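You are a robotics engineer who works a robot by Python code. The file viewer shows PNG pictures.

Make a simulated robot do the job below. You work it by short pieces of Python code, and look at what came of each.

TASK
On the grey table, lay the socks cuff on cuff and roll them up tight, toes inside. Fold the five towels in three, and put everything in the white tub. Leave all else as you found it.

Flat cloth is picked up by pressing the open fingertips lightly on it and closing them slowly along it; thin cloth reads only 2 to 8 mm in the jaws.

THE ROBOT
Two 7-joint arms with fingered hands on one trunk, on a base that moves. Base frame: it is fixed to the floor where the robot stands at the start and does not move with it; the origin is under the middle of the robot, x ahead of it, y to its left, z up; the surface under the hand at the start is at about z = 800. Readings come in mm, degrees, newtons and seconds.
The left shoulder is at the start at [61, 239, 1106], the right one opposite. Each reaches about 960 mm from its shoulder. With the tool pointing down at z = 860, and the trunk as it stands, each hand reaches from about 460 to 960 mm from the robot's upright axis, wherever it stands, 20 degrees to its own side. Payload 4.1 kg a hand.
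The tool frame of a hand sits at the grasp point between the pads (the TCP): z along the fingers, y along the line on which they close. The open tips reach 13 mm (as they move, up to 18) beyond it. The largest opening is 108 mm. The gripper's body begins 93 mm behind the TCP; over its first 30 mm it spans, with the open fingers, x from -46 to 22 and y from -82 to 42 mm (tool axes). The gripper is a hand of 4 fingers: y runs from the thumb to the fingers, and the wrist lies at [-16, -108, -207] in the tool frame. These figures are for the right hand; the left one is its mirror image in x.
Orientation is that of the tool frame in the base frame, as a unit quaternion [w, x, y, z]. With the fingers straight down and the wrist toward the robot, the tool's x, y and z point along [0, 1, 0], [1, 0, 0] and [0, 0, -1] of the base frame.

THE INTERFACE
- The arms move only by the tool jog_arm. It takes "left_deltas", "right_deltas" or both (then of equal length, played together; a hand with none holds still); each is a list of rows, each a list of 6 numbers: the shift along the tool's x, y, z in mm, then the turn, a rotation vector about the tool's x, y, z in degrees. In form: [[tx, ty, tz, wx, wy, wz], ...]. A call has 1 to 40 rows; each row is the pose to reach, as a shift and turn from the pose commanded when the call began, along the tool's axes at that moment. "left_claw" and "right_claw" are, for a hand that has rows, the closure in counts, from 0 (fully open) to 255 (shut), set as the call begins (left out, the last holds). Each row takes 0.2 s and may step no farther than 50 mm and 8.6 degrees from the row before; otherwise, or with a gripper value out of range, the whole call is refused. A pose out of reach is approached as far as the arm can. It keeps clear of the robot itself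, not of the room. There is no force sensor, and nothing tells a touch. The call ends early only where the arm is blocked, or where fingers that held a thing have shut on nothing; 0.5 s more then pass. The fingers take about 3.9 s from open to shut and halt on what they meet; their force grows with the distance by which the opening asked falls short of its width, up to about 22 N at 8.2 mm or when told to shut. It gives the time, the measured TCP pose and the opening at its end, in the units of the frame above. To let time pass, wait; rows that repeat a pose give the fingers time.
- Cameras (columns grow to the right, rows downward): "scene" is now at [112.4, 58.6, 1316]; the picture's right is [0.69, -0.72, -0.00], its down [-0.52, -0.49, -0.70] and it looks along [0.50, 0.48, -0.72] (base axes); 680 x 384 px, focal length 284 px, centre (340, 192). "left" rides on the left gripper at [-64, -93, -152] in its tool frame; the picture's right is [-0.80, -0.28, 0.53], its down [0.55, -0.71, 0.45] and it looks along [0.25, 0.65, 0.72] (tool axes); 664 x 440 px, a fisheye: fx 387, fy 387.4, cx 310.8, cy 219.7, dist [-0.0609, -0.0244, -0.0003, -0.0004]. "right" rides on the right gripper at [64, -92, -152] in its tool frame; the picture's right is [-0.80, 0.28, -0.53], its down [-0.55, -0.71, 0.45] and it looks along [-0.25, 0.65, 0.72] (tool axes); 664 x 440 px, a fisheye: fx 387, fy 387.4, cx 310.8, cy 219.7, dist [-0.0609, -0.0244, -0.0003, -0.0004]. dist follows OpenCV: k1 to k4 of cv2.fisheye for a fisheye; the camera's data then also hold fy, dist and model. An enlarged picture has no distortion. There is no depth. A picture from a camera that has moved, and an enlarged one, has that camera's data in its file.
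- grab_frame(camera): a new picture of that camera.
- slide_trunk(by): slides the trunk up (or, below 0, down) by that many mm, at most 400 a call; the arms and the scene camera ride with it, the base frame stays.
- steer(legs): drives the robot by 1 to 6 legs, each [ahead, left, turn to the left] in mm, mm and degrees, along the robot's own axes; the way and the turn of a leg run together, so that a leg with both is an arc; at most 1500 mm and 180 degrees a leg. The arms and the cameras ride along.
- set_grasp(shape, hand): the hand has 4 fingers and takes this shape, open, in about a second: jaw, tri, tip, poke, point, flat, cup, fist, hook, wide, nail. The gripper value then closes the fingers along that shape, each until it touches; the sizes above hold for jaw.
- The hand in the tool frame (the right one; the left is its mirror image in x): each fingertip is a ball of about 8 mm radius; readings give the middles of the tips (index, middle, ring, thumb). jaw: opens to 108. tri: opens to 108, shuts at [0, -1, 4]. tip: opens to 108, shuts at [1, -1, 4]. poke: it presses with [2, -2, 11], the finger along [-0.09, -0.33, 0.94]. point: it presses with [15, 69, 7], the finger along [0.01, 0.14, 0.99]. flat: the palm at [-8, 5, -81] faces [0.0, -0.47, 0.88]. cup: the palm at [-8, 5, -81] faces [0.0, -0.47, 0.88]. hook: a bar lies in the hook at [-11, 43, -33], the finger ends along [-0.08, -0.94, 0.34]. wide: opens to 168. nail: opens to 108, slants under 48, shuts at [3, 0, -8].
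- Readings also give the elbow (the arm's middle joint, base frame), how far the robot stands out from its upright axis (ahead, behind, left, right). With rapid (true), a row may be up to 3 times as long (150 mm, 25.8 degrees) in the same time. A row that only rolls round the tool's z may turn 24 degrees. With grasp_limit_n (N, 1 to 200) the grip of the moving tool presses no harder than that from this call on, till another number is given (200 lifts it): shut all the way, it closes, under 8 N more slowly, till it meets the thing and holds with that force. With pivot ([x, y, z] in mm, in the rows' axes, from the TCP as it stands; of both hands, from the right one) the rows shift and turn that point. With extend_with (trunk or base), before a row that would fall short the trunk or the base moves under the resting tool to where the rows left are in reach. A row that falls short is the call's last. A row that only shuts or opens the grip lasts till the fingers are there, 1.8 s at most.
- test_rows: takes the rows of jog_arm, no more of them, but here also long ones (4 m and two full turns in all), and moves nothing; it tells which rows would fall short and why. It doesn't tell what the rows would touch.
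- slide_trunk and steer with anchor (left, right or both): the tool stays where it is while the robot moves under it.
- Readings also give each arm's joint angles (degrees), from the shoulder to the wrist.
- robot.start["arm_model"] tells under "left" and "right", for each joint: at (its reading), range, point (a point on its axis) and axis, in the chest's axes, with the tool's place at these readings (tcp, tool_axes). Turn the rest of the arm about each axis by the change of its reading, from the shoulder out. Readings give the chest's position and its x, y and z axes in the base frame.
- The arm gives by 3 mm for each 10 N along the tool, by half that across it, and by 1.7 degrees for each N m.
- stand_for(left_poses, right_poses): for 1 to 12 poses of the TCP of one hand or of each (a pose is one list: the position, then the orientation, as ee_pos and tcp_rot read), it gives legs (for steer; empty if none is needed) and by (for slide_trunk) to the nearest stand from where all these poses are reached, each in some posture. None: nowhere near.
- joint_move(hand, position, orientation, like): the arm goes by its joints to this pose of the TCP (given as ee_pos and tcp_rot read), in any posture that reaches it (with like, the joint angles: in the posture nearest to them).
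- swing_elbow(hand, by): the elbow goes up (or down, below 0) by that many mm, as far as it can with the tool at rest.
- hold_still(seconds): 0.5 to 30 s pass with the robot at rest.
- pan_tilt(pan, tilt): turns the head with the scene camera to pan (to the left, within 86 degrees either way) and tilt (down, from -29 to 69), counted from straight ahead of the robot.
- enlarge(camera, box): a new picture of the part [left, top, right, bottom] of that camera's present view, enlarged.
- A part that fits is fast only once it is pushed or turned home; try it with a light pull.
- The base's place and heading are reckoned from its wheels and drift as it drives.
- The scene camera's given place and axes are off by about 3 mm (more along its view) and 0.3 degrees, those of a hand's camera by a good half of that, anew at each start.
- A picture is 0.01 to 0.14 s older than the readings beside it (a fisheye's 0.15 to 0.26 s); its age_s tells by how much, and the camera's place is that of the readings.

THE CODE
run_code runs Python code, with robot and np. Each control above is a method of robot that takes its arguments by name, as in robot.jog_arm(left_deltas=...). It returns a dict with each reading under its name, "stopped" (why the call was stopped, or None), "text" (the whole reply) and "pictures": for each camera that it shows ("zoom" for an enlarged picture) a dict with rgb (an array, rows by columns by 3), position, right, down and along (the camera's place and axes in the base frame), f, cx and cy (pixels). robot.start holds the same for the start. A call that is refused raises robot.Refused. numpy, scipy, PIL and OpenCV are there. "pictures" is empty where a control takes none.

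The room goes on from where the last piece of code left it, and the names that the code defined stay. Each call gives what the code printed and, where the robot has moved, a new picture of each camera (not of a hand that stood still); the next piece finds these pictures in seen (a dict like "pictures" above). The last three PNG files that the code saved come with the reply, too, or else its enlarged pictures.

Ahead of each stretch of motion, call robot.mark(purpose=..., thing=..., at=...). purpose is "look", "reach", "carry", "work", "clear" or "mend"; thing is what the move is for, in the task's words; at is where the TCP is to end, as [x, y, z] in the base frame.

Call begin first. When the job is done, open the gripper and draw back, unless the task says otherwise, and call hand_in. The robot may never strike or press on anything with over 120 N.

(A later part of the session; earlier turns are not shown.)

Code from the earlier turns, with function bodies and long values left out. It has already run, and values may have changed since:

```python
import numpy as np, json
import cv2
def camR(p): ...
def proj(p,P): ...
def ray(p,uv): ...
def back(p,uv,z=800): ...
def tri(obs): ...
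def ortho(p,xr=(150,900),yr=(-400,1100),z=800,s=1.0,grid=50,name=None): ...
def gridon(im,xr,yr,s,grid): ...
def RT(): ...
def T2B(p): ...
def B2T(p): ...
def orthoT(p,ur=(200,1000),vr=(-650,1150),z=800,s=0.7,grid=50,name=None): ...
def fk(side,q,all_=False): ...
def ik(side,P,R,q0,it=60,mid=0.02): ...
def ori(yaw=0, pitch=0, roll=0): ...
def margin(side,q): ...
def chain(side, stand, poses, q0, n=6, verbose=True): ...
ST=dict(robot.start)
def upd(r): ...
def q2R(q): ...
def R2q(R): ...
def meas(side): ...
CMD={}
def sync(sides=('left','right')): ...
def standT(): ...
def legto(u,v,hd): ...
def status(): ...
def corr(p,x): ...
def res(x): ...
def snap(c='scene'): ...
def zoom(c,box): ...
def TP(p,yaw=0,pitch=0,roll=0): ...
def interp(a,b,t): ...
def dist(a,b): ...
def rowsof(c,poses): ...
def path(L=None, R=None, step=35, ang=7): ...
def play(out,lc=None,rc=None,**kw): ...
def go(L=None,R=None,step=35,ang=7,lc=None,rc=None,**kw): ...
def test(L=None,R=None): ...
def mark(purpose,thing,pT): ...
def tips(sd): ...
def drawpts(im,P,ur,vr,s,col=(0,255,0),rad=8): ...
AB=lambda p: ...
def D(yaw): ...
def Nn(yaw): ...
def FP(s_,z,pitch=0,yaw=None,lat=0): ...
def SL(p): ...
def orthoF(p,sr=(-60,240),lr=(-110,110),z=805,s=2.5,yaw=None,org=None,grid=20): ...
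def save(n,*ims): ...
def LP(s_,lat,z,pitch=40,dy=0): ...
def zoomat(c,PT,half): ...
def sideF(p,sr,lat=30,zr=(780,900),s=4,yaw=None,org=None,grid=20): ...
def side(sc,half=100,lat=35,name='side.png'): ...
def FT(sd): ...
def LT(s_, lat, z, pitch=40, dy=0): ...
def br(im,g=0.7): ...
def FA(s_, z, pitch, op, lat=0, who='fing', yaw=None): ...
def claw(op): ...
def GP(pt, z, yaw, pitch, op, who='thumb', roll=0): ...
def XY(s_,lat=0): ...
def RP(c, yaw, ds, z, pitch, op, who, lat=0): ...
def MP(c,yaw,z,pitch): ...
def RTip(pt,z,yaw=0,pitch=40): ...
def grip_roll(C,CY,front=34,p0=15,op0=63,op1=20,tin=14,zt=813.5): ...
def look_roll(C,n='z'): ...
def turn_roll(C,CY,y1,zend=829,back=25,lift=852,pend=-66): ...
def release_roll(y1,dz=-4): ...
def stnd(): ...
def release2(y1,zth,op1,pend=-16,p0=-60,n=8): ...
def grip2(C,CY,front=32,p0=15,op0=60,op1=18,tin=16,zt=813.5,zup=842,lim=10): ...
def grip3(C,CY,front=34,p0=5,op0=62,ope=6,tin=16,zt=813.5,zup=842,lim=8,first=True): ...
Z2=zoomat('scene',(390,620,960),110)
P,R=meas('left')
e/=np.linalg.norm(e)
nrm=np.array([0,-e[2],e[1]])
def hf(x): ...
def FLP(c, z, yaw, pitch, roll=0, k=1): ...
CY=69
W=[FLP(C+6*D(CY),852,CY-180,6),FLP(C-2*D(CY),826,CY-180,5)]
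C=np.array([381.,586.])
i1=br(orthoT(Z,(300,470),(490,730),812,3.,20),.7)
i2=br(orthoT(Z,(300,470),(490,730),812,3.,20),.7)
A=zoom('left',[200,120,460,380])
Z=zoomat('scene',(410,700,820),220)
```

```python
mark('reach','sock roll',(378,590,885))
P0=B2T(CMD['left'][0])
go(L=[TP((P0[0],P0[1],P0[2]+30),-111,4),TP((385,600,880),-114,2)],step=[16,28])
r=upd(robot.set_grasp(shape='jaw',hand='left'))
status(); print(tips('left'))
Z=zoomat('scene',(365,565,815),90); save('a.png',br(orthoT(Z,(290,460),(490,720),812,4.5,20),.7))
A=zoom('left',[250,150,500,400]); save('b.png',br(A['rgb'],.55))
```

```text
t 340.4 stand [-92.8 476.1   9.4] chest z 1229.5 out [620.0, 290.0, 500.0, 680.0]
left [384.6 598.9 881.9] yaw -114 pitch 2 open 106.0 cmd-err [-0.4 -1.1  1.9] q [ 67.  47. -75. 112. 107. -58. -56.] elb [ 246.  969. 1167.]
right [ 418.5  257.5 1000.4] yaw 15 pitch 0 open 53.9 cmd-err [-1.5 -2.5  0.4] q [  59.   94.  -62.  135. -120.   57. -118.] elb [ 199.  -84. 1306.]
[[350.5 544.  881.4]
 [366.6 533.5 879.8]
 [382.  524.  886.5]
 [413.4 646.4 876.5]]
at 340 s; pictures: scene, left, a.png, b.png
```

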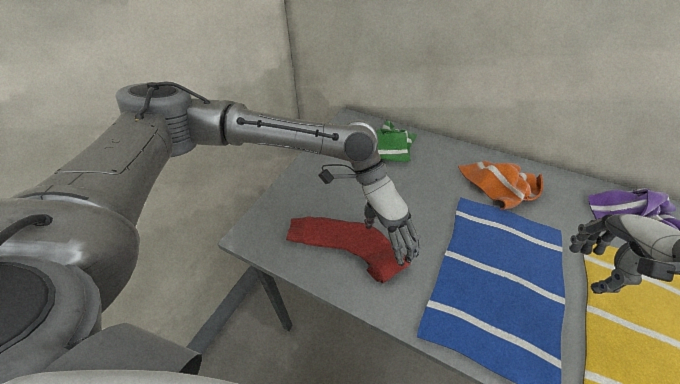

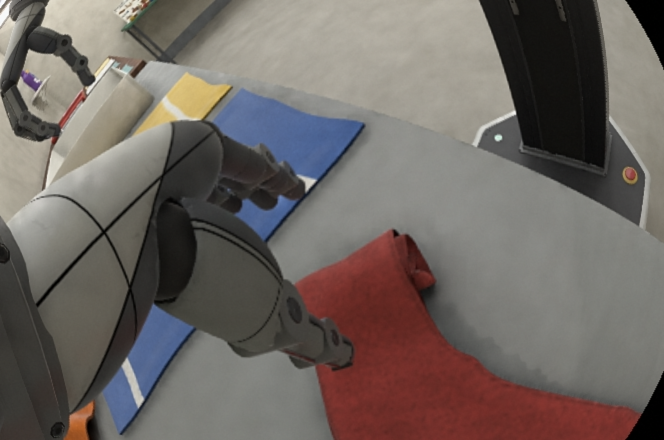

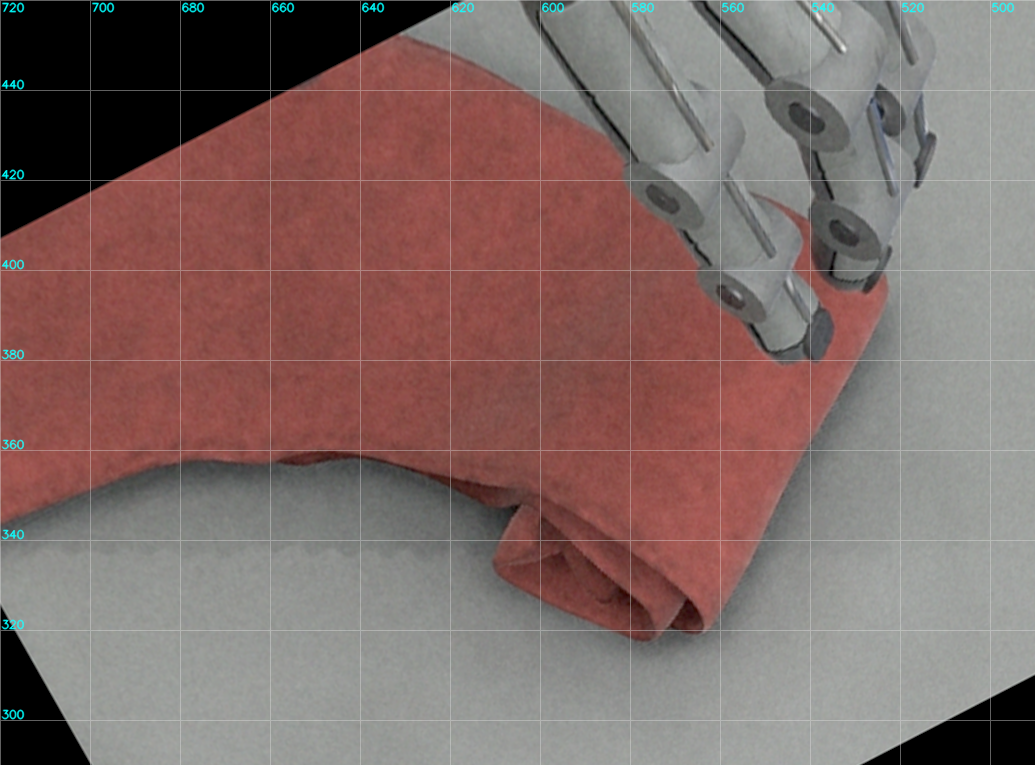

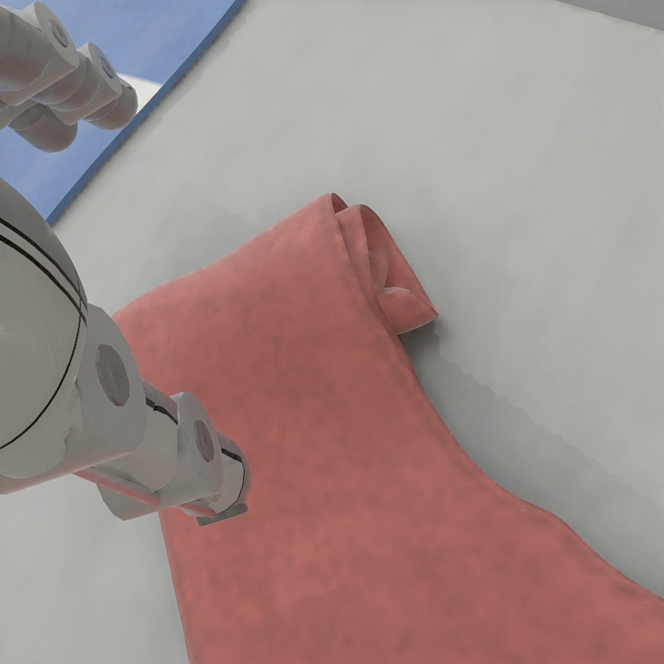

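```python
CY=64; C=np.array([380.,586.])
mark('work','roll the socks, toes inside',(380,586,816))
rows=path(L=[GP(C,836,CY-180,6,0,'mid')],step=3.6)['left']
rows+= [GP(C,z,CY-180,6,0,'mid') for z in (828,820,813)]
print(len(rows))
play({'left':rows},lc=claw(34))
print(ST['left_opening'],tips('left'))
rows=[GP(C,813-1.5*min(1,(i+1)/5),CY-180,6-2*min(1,(i+1)/5),0,'mid') for i in range(8)]
play({'left':rows},lc=255,grasp_limit_n=12)
print(ST['left_opening'],tips('left'),B2T(meas('left')[0])-B2T(CMD['left'][0]))
L_,Zc=look_roll(C,'a')
```

```text
15
34.0 [[360.6 567.3 818.4]
 [376.8 558.7 818.9]
 [393.6 550.3 823.3]
 [392.6 606.2 815.1]]
0.0 [[369.1 582.8 816.5]
 [386.4 573.8 817. ]
 [405.1 571.1 820.9]
 [384.9 595.1 816.1]] [-0.  -2.2  5.4]
at 346 s; pictures: scene, left, a.png
```

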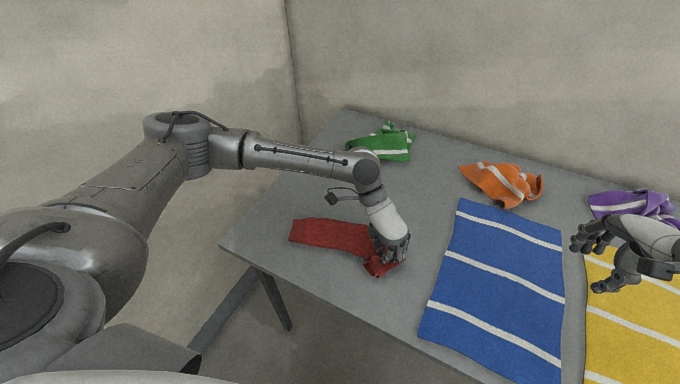

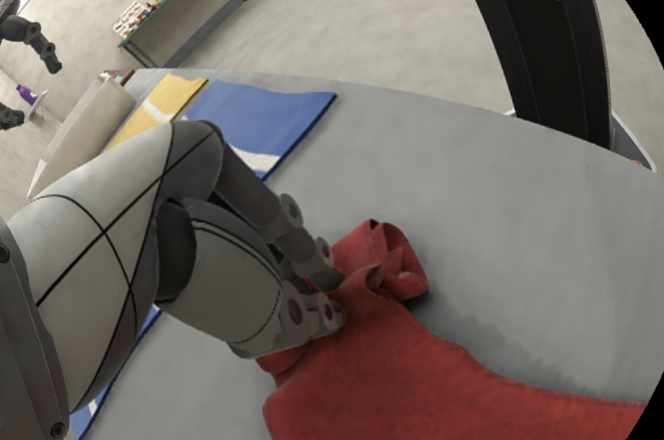

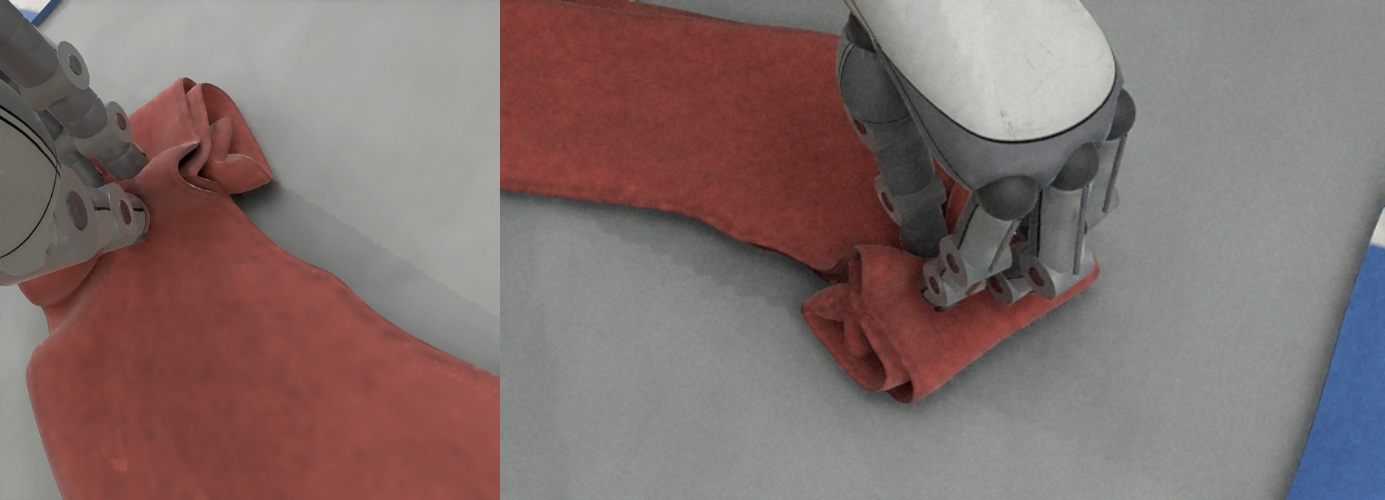

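```python
W=[MP(C+2*D(CY),CY,838,-4),MP(C+14*D(CY),CY+2,858,-32),MP(C+18*D(CY),CY+4,856,-58)]
go(L=W,step=11,ang=6.5)
L_,Zc=look_roll(C+10*D(CY),'a')
```

```text
at 350 s; pictures: scene, left, a.png
```

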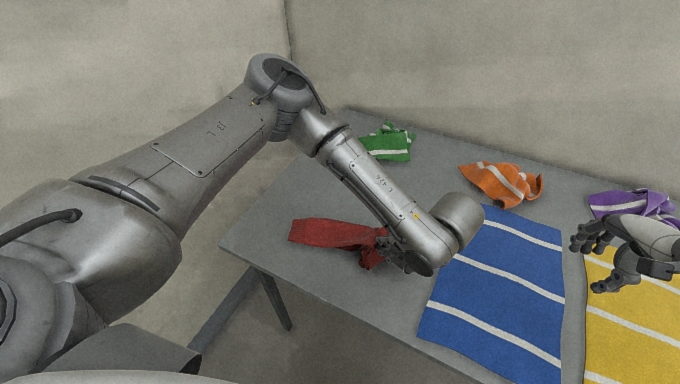

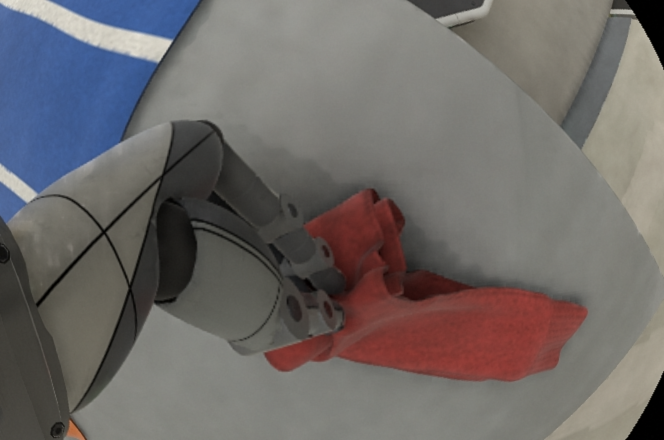

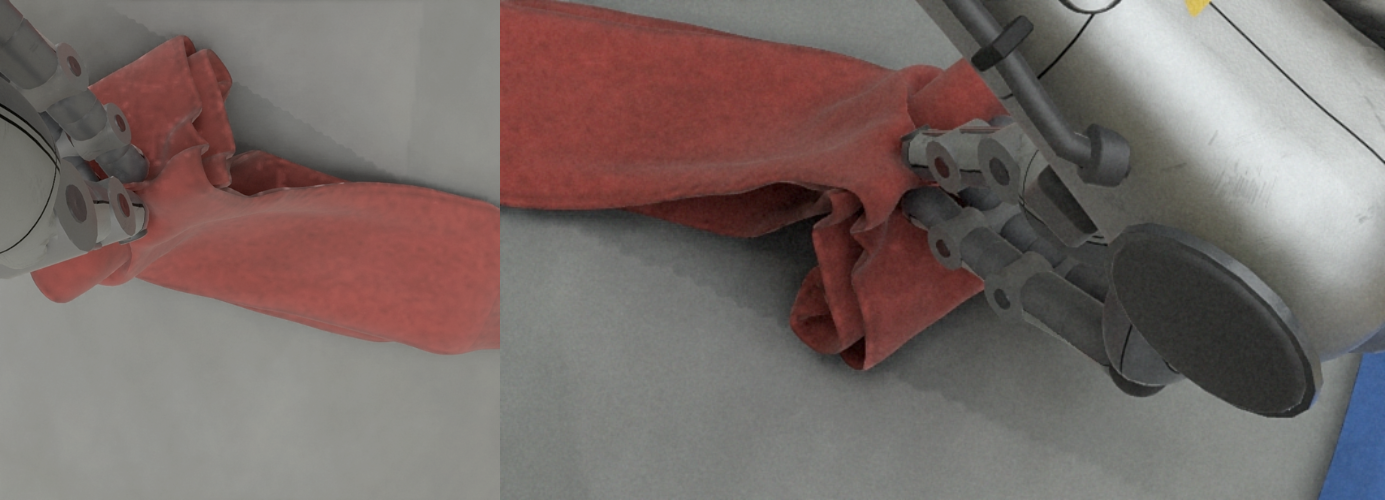

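```python
W=[MP((378,570),70,848,-56),MP((368,542),72,832,-54),MP((366,536),72,824,-52)]
go(L=W,step=10,ang=6.5)
L_,Zc=look_roll((368,550),'a')
release2(72,832,40,pend=-14,p0=-52,n=8)
L_,Zc=look_roll((368,550),'b')
Z=zoomat('scene',(390,650,820),200)
save('c.png',br(orthoT(Z,(280,520),(460,860),810,2.5,20),.8))
```

```text
open 40.8 [[342.4 492.2 819.6]
 [357.4 487.4 818.8]
 [375.8 479.7 823.5]
 [368.7 541.8 834.2]]
at 355 s; pictures: scene, left, a.png, b.png, c.png
```

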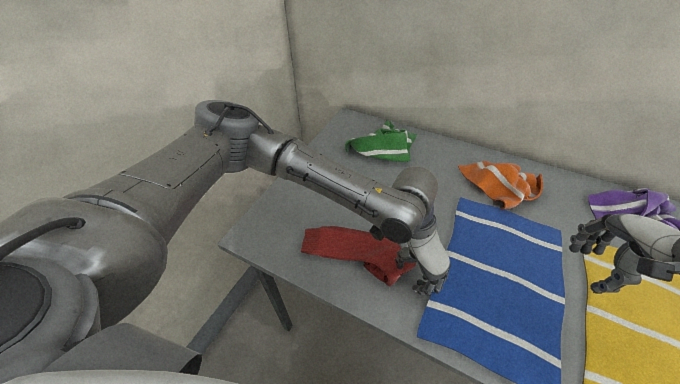

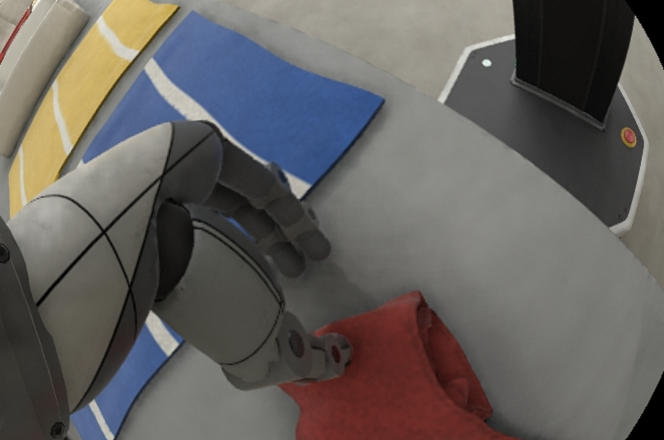

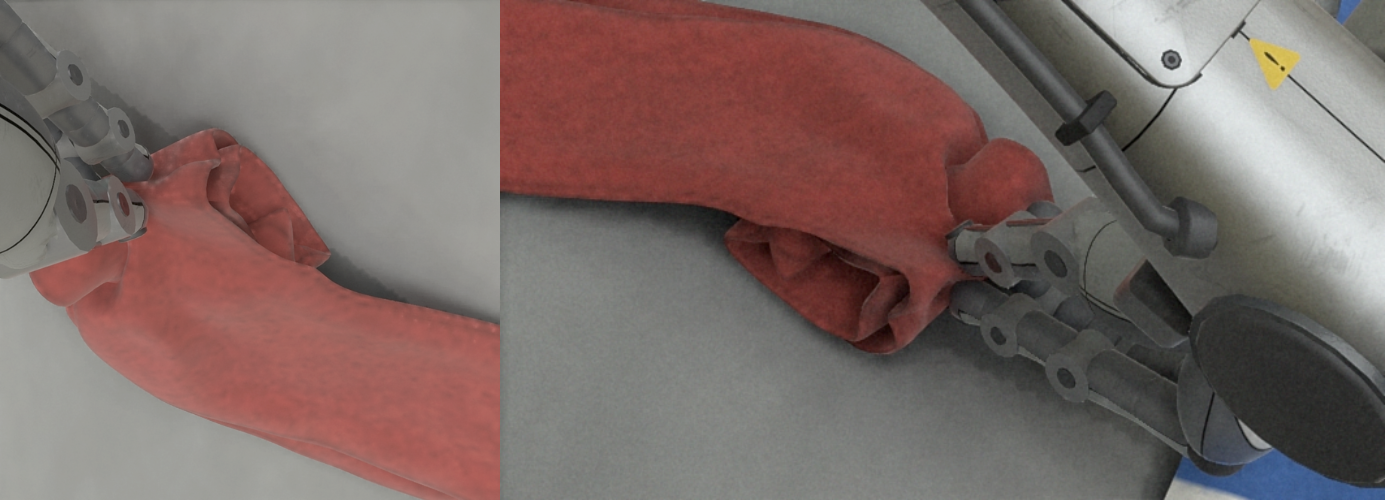

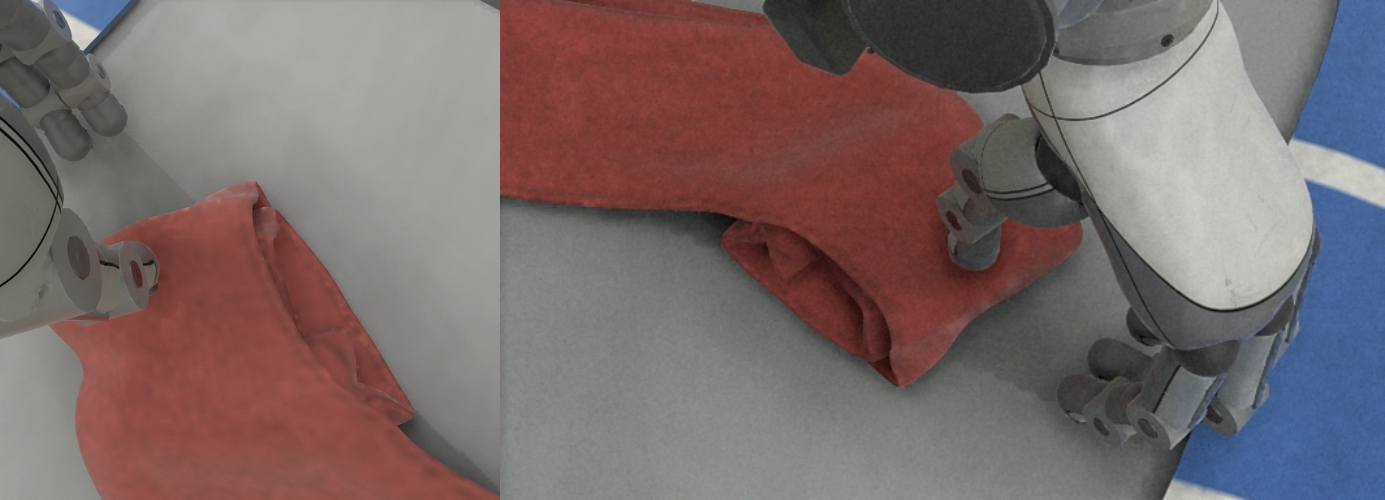

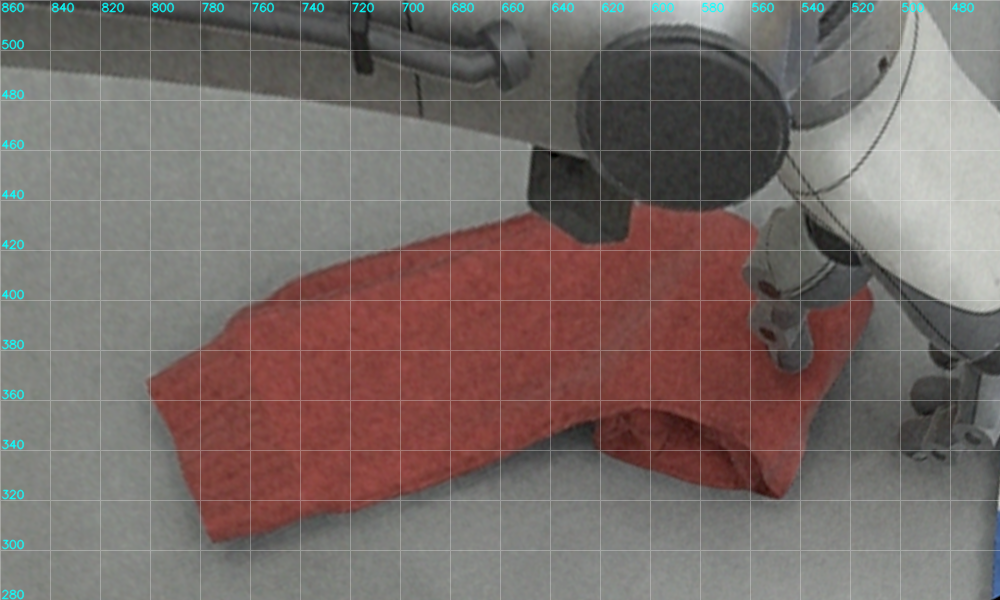

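```python
Z=zoomat('scene',(345,590,812),55); save('a.png',cv2.resize(br(Z['rgb'],.55),None,fx=1.7,fy=1.7))
A=zoom('left',[370,270,510,440]); save('b.png',br(A['rgb'],.5))
save('c.png',br(orthoT(Z,(300,400),(520,660),808,7,10),.6))
```

```text
at 355 s; pictures: a.png, b.png, c.png
```

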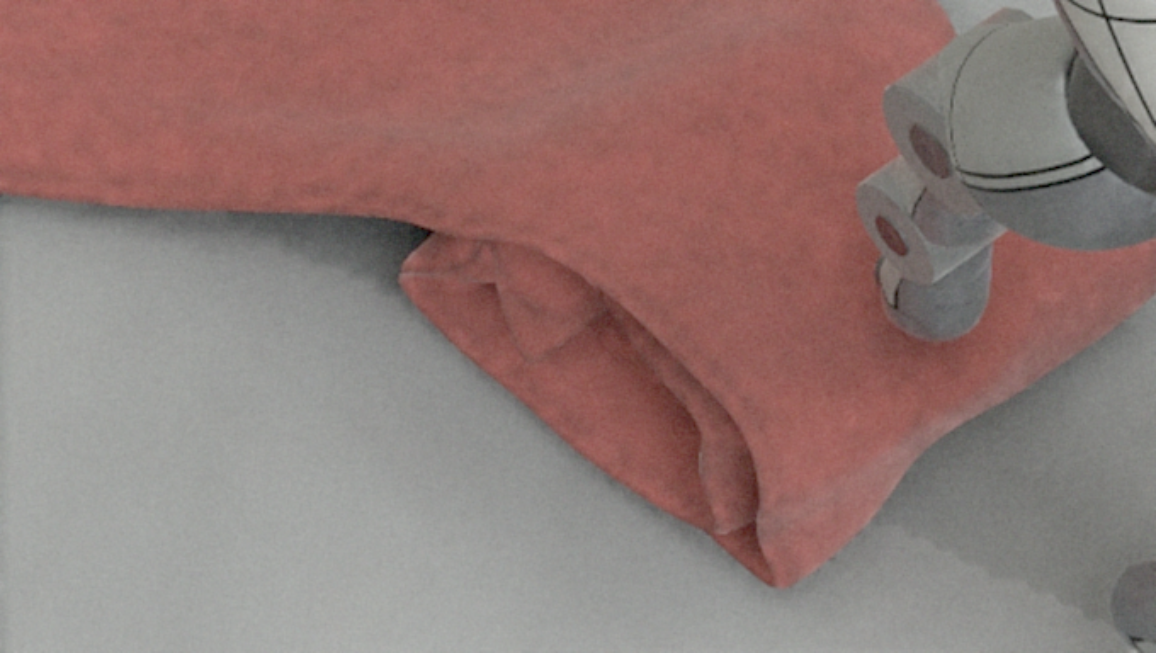

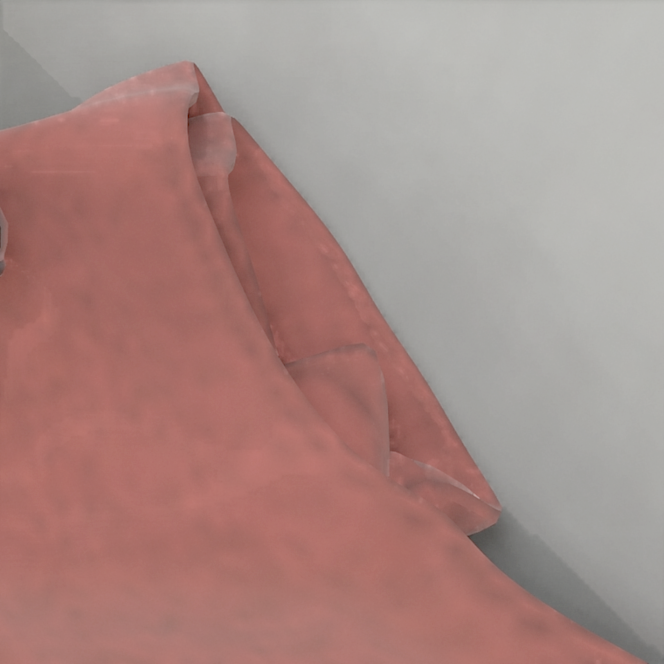

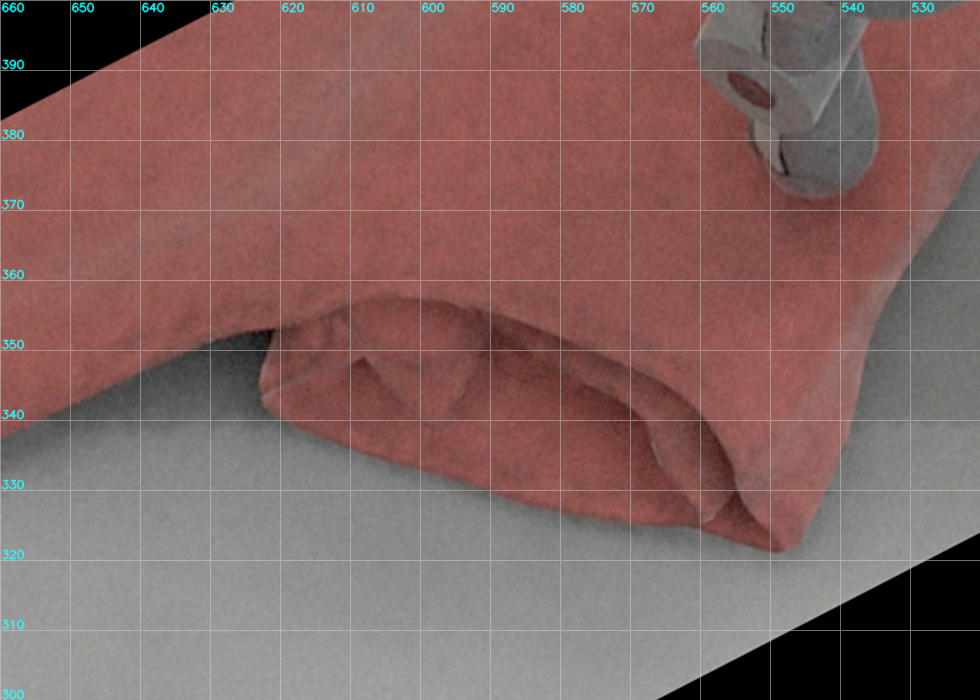

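```python
mark('mend','socks: turn the pair over by the cuffs',(349,733,813))
P0=B2T(CMD['left'][0])
CP=np.array([348.,733.])
W=[TP((P0[0],P0[1]+6,P0[2]+28),-105,-8),TP((352,650,872),-90,2),TP((CP[0],CP[1],838),-76,2)]
go(L=W,step=[14,30,26],ang=7,lc=claw(25))
Z=zoomat('scene',(360,700,815),160); save('a.png',br(orthoT(Z,(280,480),(490,850),806,3,20),.8))
A=zoom('left',[250,190,520,440]); save('b.png',br(A['rgb'],.55))
status()
```

```text
t 357.6 stand [-92.9 476.1   9.4] chest z 1229.4 out [540.0, 290.0, 630.0, 680.0]
left [346.8 732.9 839.9] yaw -76 pitch 2 open 24.1 cmd-err [-1.2 -0.1  1.9] q [ 49.  70. -74. 127.  82. -37. -24.] elb [ 101. 1073. 1166.]
right [ 418.1  258.5 1000.8] yaw 15 pitch 0 open 53.9 cmd-err [-1.9 -1.5  0.8] q [  59.   94.  -62.  135. -120.   57. -118.] elb [ 199.  -84. 1306.]
at 358 s; pictures: scene, left, a.png, b.png
```

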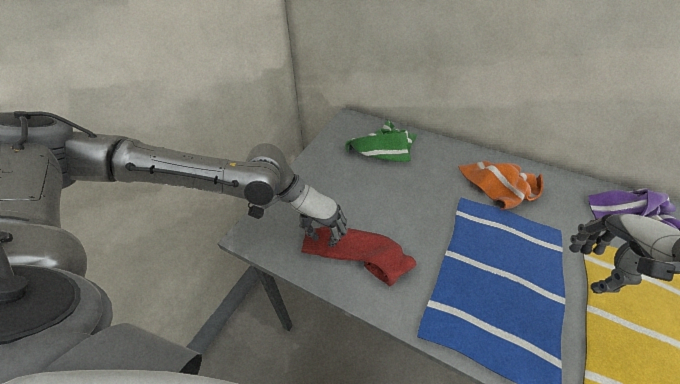

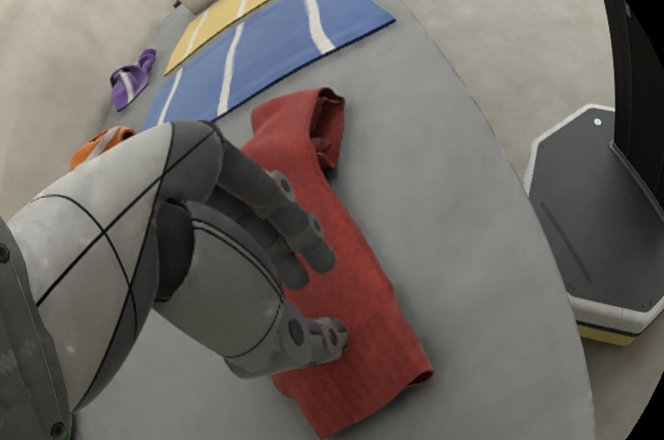

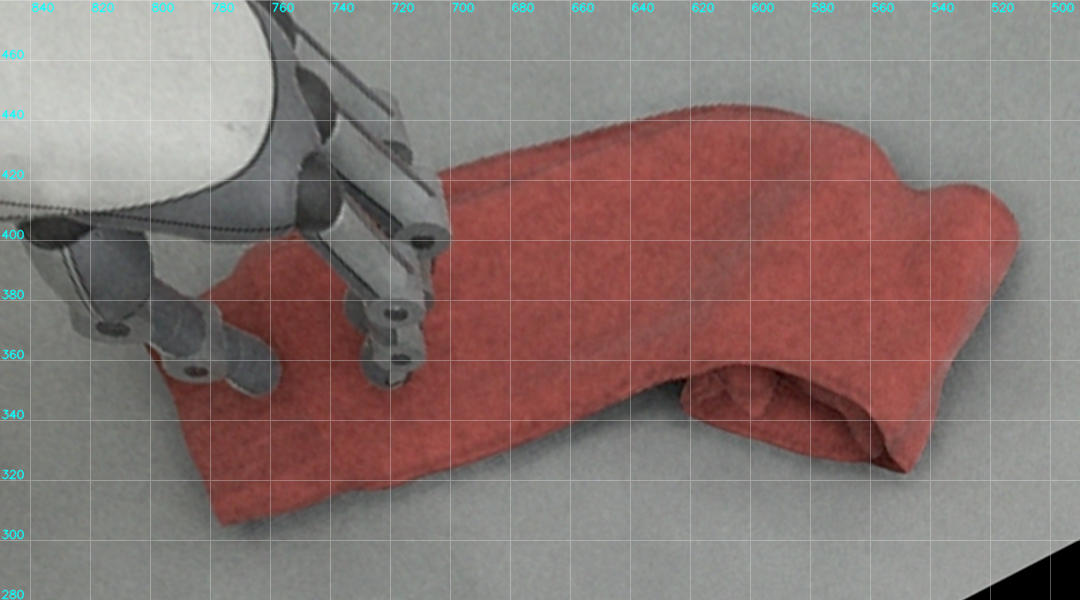

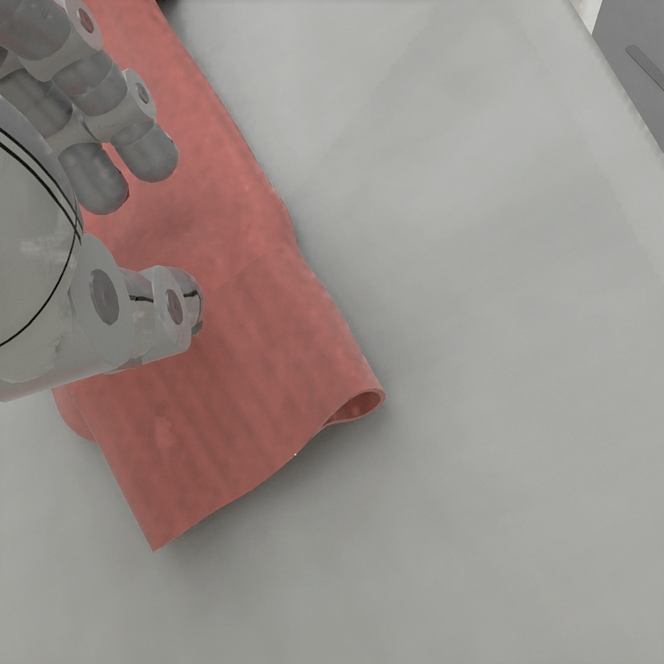

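```python
CP=np.array([358.,727.])
go(L=[TP((CP[0],CP[1],824),-74,2),TP((CP[0],CP[1],813.5),-74,2)],step=[16,6])
play({'left':[TP((CP[0],CP[1],813.5),-74,2)]*7},lc=255,grasp_limit_n=6)
print(ST['left_opening'],tips('left'),B2T(meas('left')[0])-B2T(CMD['left'][0]))
mark('mend','socks: turn the pair over by the cuffs',(375,660,930))
go(L=[TP((360,722,840),-74,2),TP((375,660,930),-76,2)],step=[13,26])
print(ST['left_opening'])
Z=zoomat('scene',(375,640,860),170); save('a.png',cv2.resize(br(Z['rgb'],.7),None,fx=1.6,fy=1.6))
A=zoom('left',[250,190,520,440]); save('b.png',br(A['rgb'],.55))
```

```text
0.0 [[348.3 720.9 812.4]
 [368.2 724.4 812.1]
 [385.1 733.5 816. ]
 [354.  738.6 813.1]] [-0.7 -0.3  3.7]
0.0
at 365 s; pictures: scene, left, a.png, b.png
```

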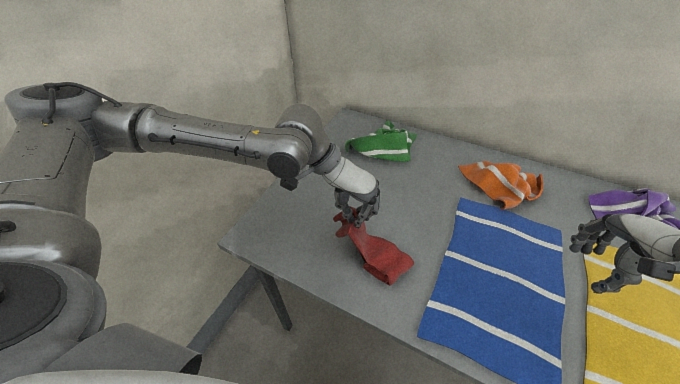

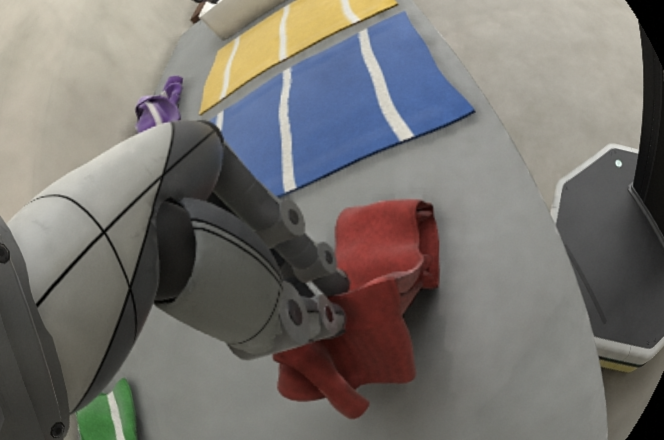

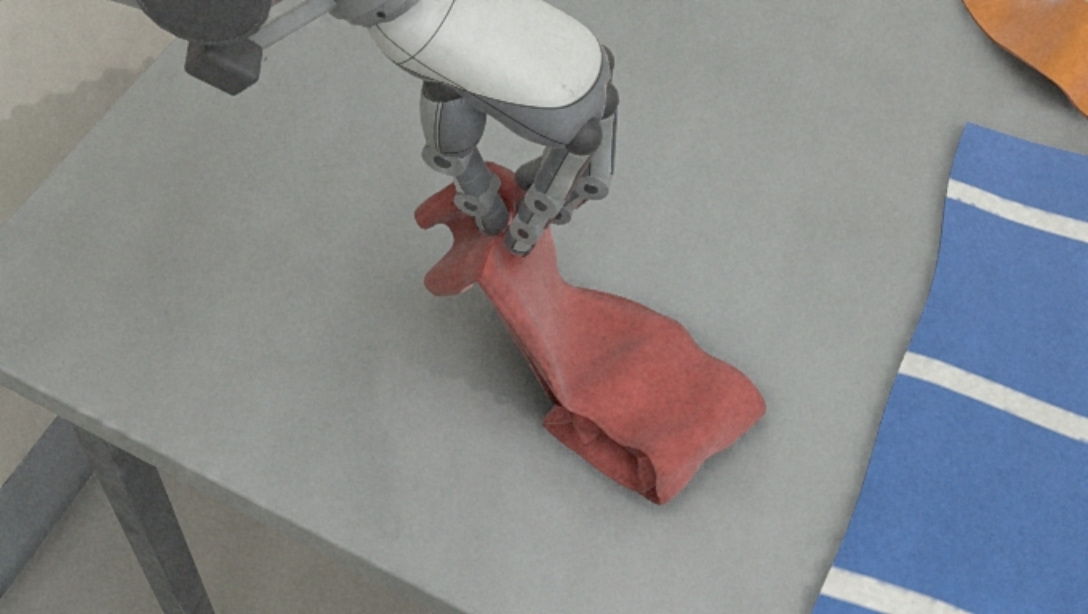

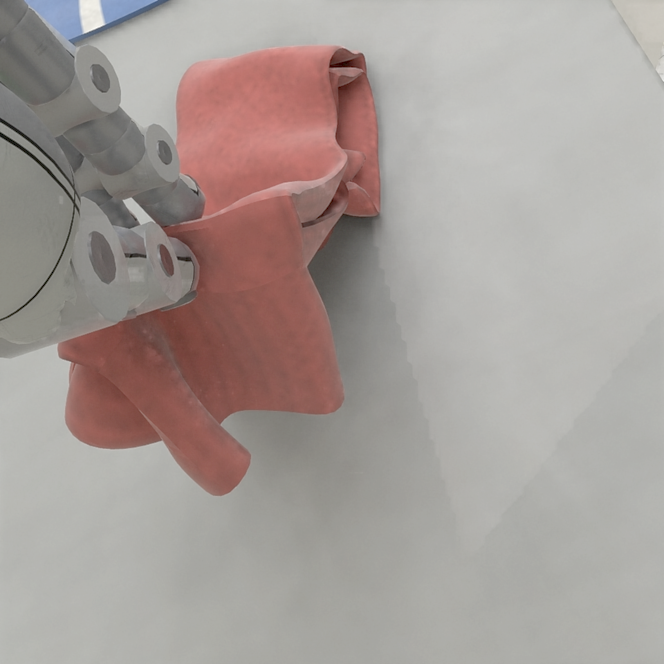

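```python
status()
mark('mend','socks: turn the pair over by the cuffs',(425,830,1118))
W=[TP((380,600,1000),-80,2),TP((380,590,1055),-84,2),TP((388,620,1118),-88,2),TP((425,830,1118),-88,2)]
r=test(L=W)
if 'every row' in r['text']:
    go(L=W,step=[28,20,24,26],ang=6)
status()
Z=zoomat('scene',(420,830,940),200); save('a.png',cv2.resize(br(Z['rgb'],.7),None,fx=1.6,fy=1.6))
A=zoom('left',[250,190,520,440]); save('b.png',br(A['rgb'],.55))
```

```text
t 364.4 stand [-92.9 476.1   9.4] chest z 1229.0 out [540.0, 290.0, 590.0, 680.0]
left [374.4 658.7 931.9] yaw -76 pitch 2 open 0.0 cmd-err [-0.6 -1.3  1.9] q [ 60.  64. -70. 131.  81. -45.  -9.] elb [ 157. 1048. 1188.]
right [ 418.5  257.7 1000.4] yaw 15 pitch 0 open 53.9 cmd-err [-1.5 -2.3  0.4] q [  59.   94.  -62.  135. -119.   57. -118.] elb [ 199.  -84. 1306.]
every row is in reach
left fingertips at the last pose, as now bent (base frame): [[170.0, 908.0, 1114.0], [190.0, 913.0, 1114.0], [205.0, 923.0, 1118.0], [175.0, 925.0, 1115.0]]
t 369.4 stand [-92.9 476.1   9.4] chest z 1228.3 out [650.0, 290.0, 630.0, 680.0]
left [ 423.9  830.2 1118.9] yaw -88 pitch 2 open 0.0 cmd-err [-1.1  0.2  0.9] q [ 70.  77. -51. 106. 129. -76. -52.] elb [ 115. 1072. 1285.]
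right [ 418.3  258.3 1000.7] yaw 15 pitch 0 open 53.9 cmd-err [-1.7 -1.7  0.7] q [  59.   94.  -62.  135. -119.   57. -118.] elb [ 199.  -84. 1305.]
at 370 s; pictures: scene, left, a.png, b.png
```

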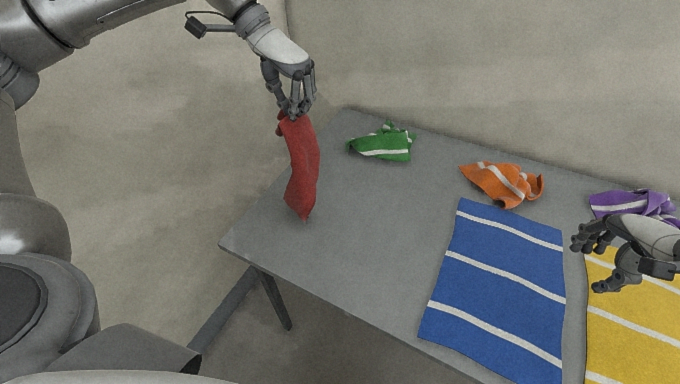

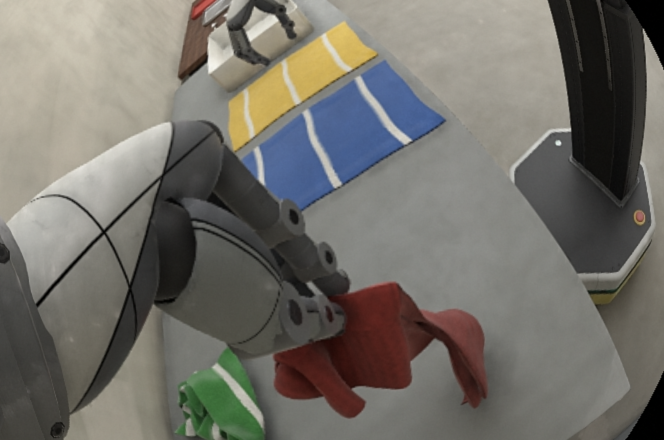

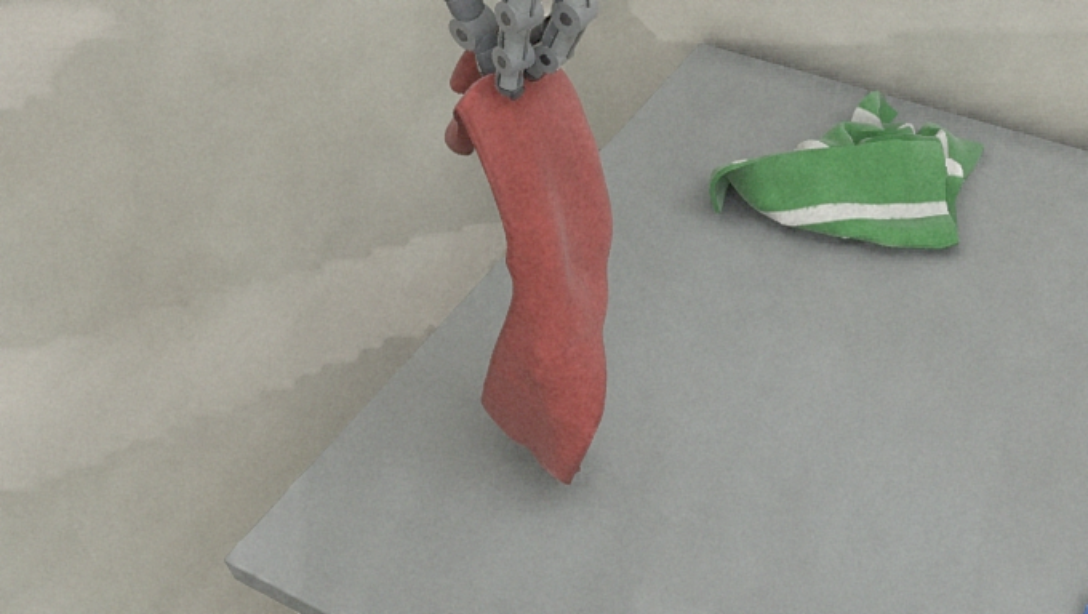

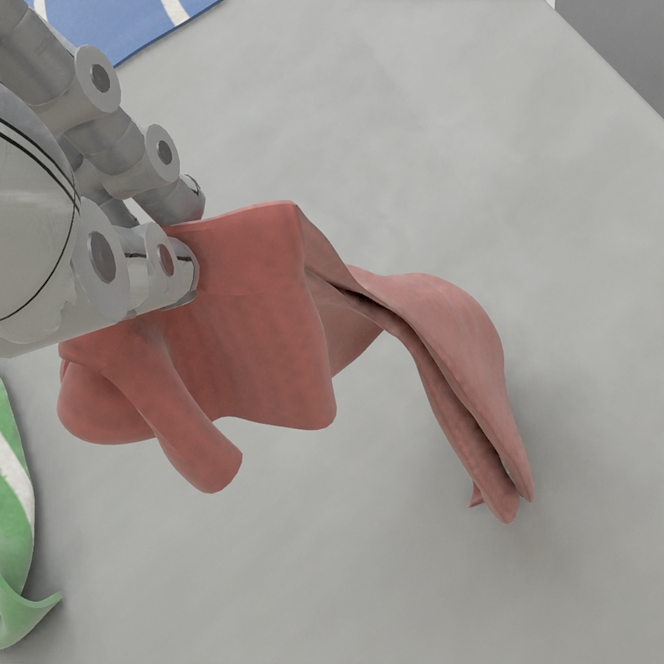

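```python
Z2=zoomat('scene',(410,820,860),80); save('a.png',cv2.resize(br(Z2['rgb'],.6),None,fx=1.6,fy=1.6))
A2=zoom('left',[390,280,520,420]); save('b.png',br(A2['rgb'],.55))
for z in (805,820,840,860,880):
    print(z,'L',[B2T(back(A,uv,z))[:2].round() for uv in [(533,498),(510,520),(472,505),(490,310)]],'S',[B2T(back(Z,np.array(uv)/1.6,z))[:2].round() for uv in [(483,402),(570,483)]])
```

```text
805 L [array([401., 883.]), array([416., 888.]), array([430., 877.]), array([370., 794.])] S [array([422., 904.]), array([388., 806.])]
820 L [array([399., 885.]), array([414., 890.]), array([428., 879.]), array([370., 798.])] S [array([412., 895.]), array([379., 799.])]
840 L [array([398., 887.]), array([412., 891.]), array([425., 881.]), array([369., 804.])] S [array([400., 883.]), array([368., 790.])]
860 L [array([396., 888.]), array([409., 893.]), array([421., 883.]), array([368., 810.])] S [array([387., 871.]), array([357., 781.])]
880 L [array([394., 890.]), array([406., 895.]), array([418., 885.]), array([368., 816.])] S [array([375., 859.]), array([345., 772.])]
at 374 s; pictures: a.png, b.png
```

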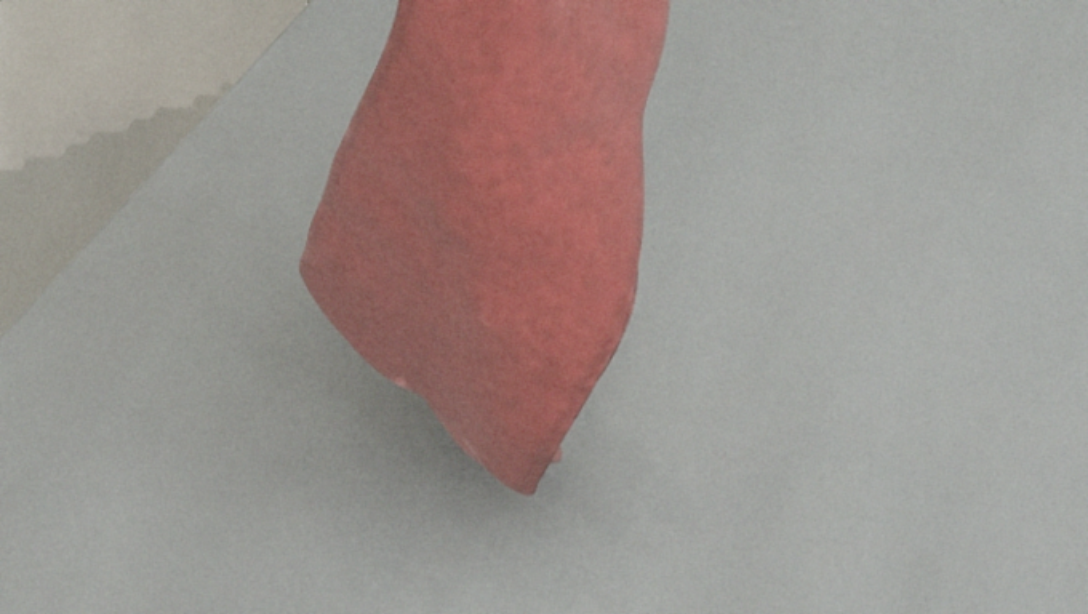

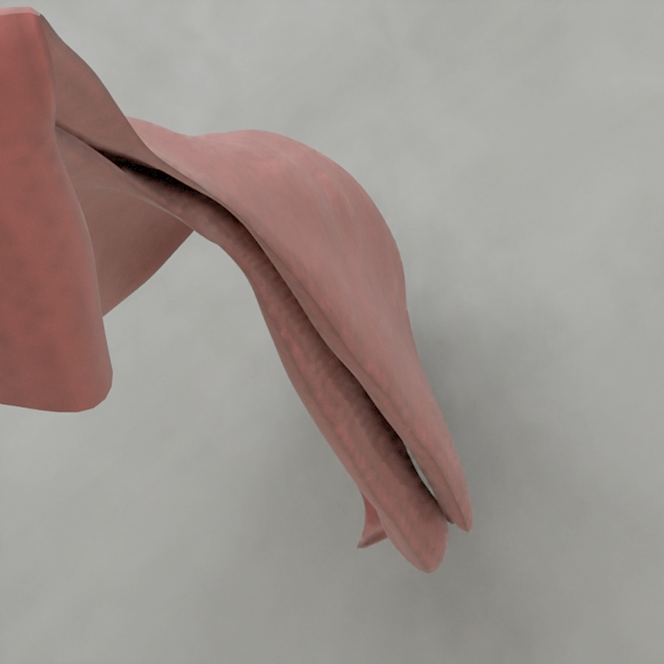

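```python
mark('mend','socks: lay the pair the other way up',(445,790,1058))
W=[TP((430,912,1122),8,2),TP((436,850,1092),4,2),TP((445,790,1058),-12,2)]
r=test(L=W)
if 'every row' in r['text']:
    go(L=W,step=[20,16,18],ang=6.5)
status()
Z=zoomat('scene',(430,830,900),200); save('a.png',cv2.resize(br(Z['rgb'],.7),None,fx=1.6,fy=1.6))
A=zoom('left',[250,190,520,440]); save('b.png',br(A['rgb'],.55))
save('c.png',orthoT(Z,(280,600),(520,1020),805,2.0,50))
```

```text
every row is in reach
left fingertips at the last pose, as now bent (base frame): [[213.0, 871.0, 1054.0], [213.0, 891.0, 1054.0], [207.0, 909.0, 1058.0], [197.0, 880.0, 1055.0]]
t 380.0 stand [-92.8 476.1   9.4] chest z 1229.0 out [630.0, 290.0, 640.0, 680.0]
left [ 444.1  789.6 1059.5] yaw -12 pitch 2 open 0.0 cmd-err [-0.9 -0.4  1.5] q [ 65.  78. -65. 136.  55. -61.  61.] elb [  98. 1081. 1263.]
right [ 418.1  258.4 1000.7] yaw 15 pitch 0 open 53.9 cmd-err [-1.9 -1.6  0.7] q [  59.   94.  -62.  135. -119.   57. -118.] elb [ 199.  -84. 1306.]
at 380 s; pictures: scene, left, a.png, b.png, c.png
```

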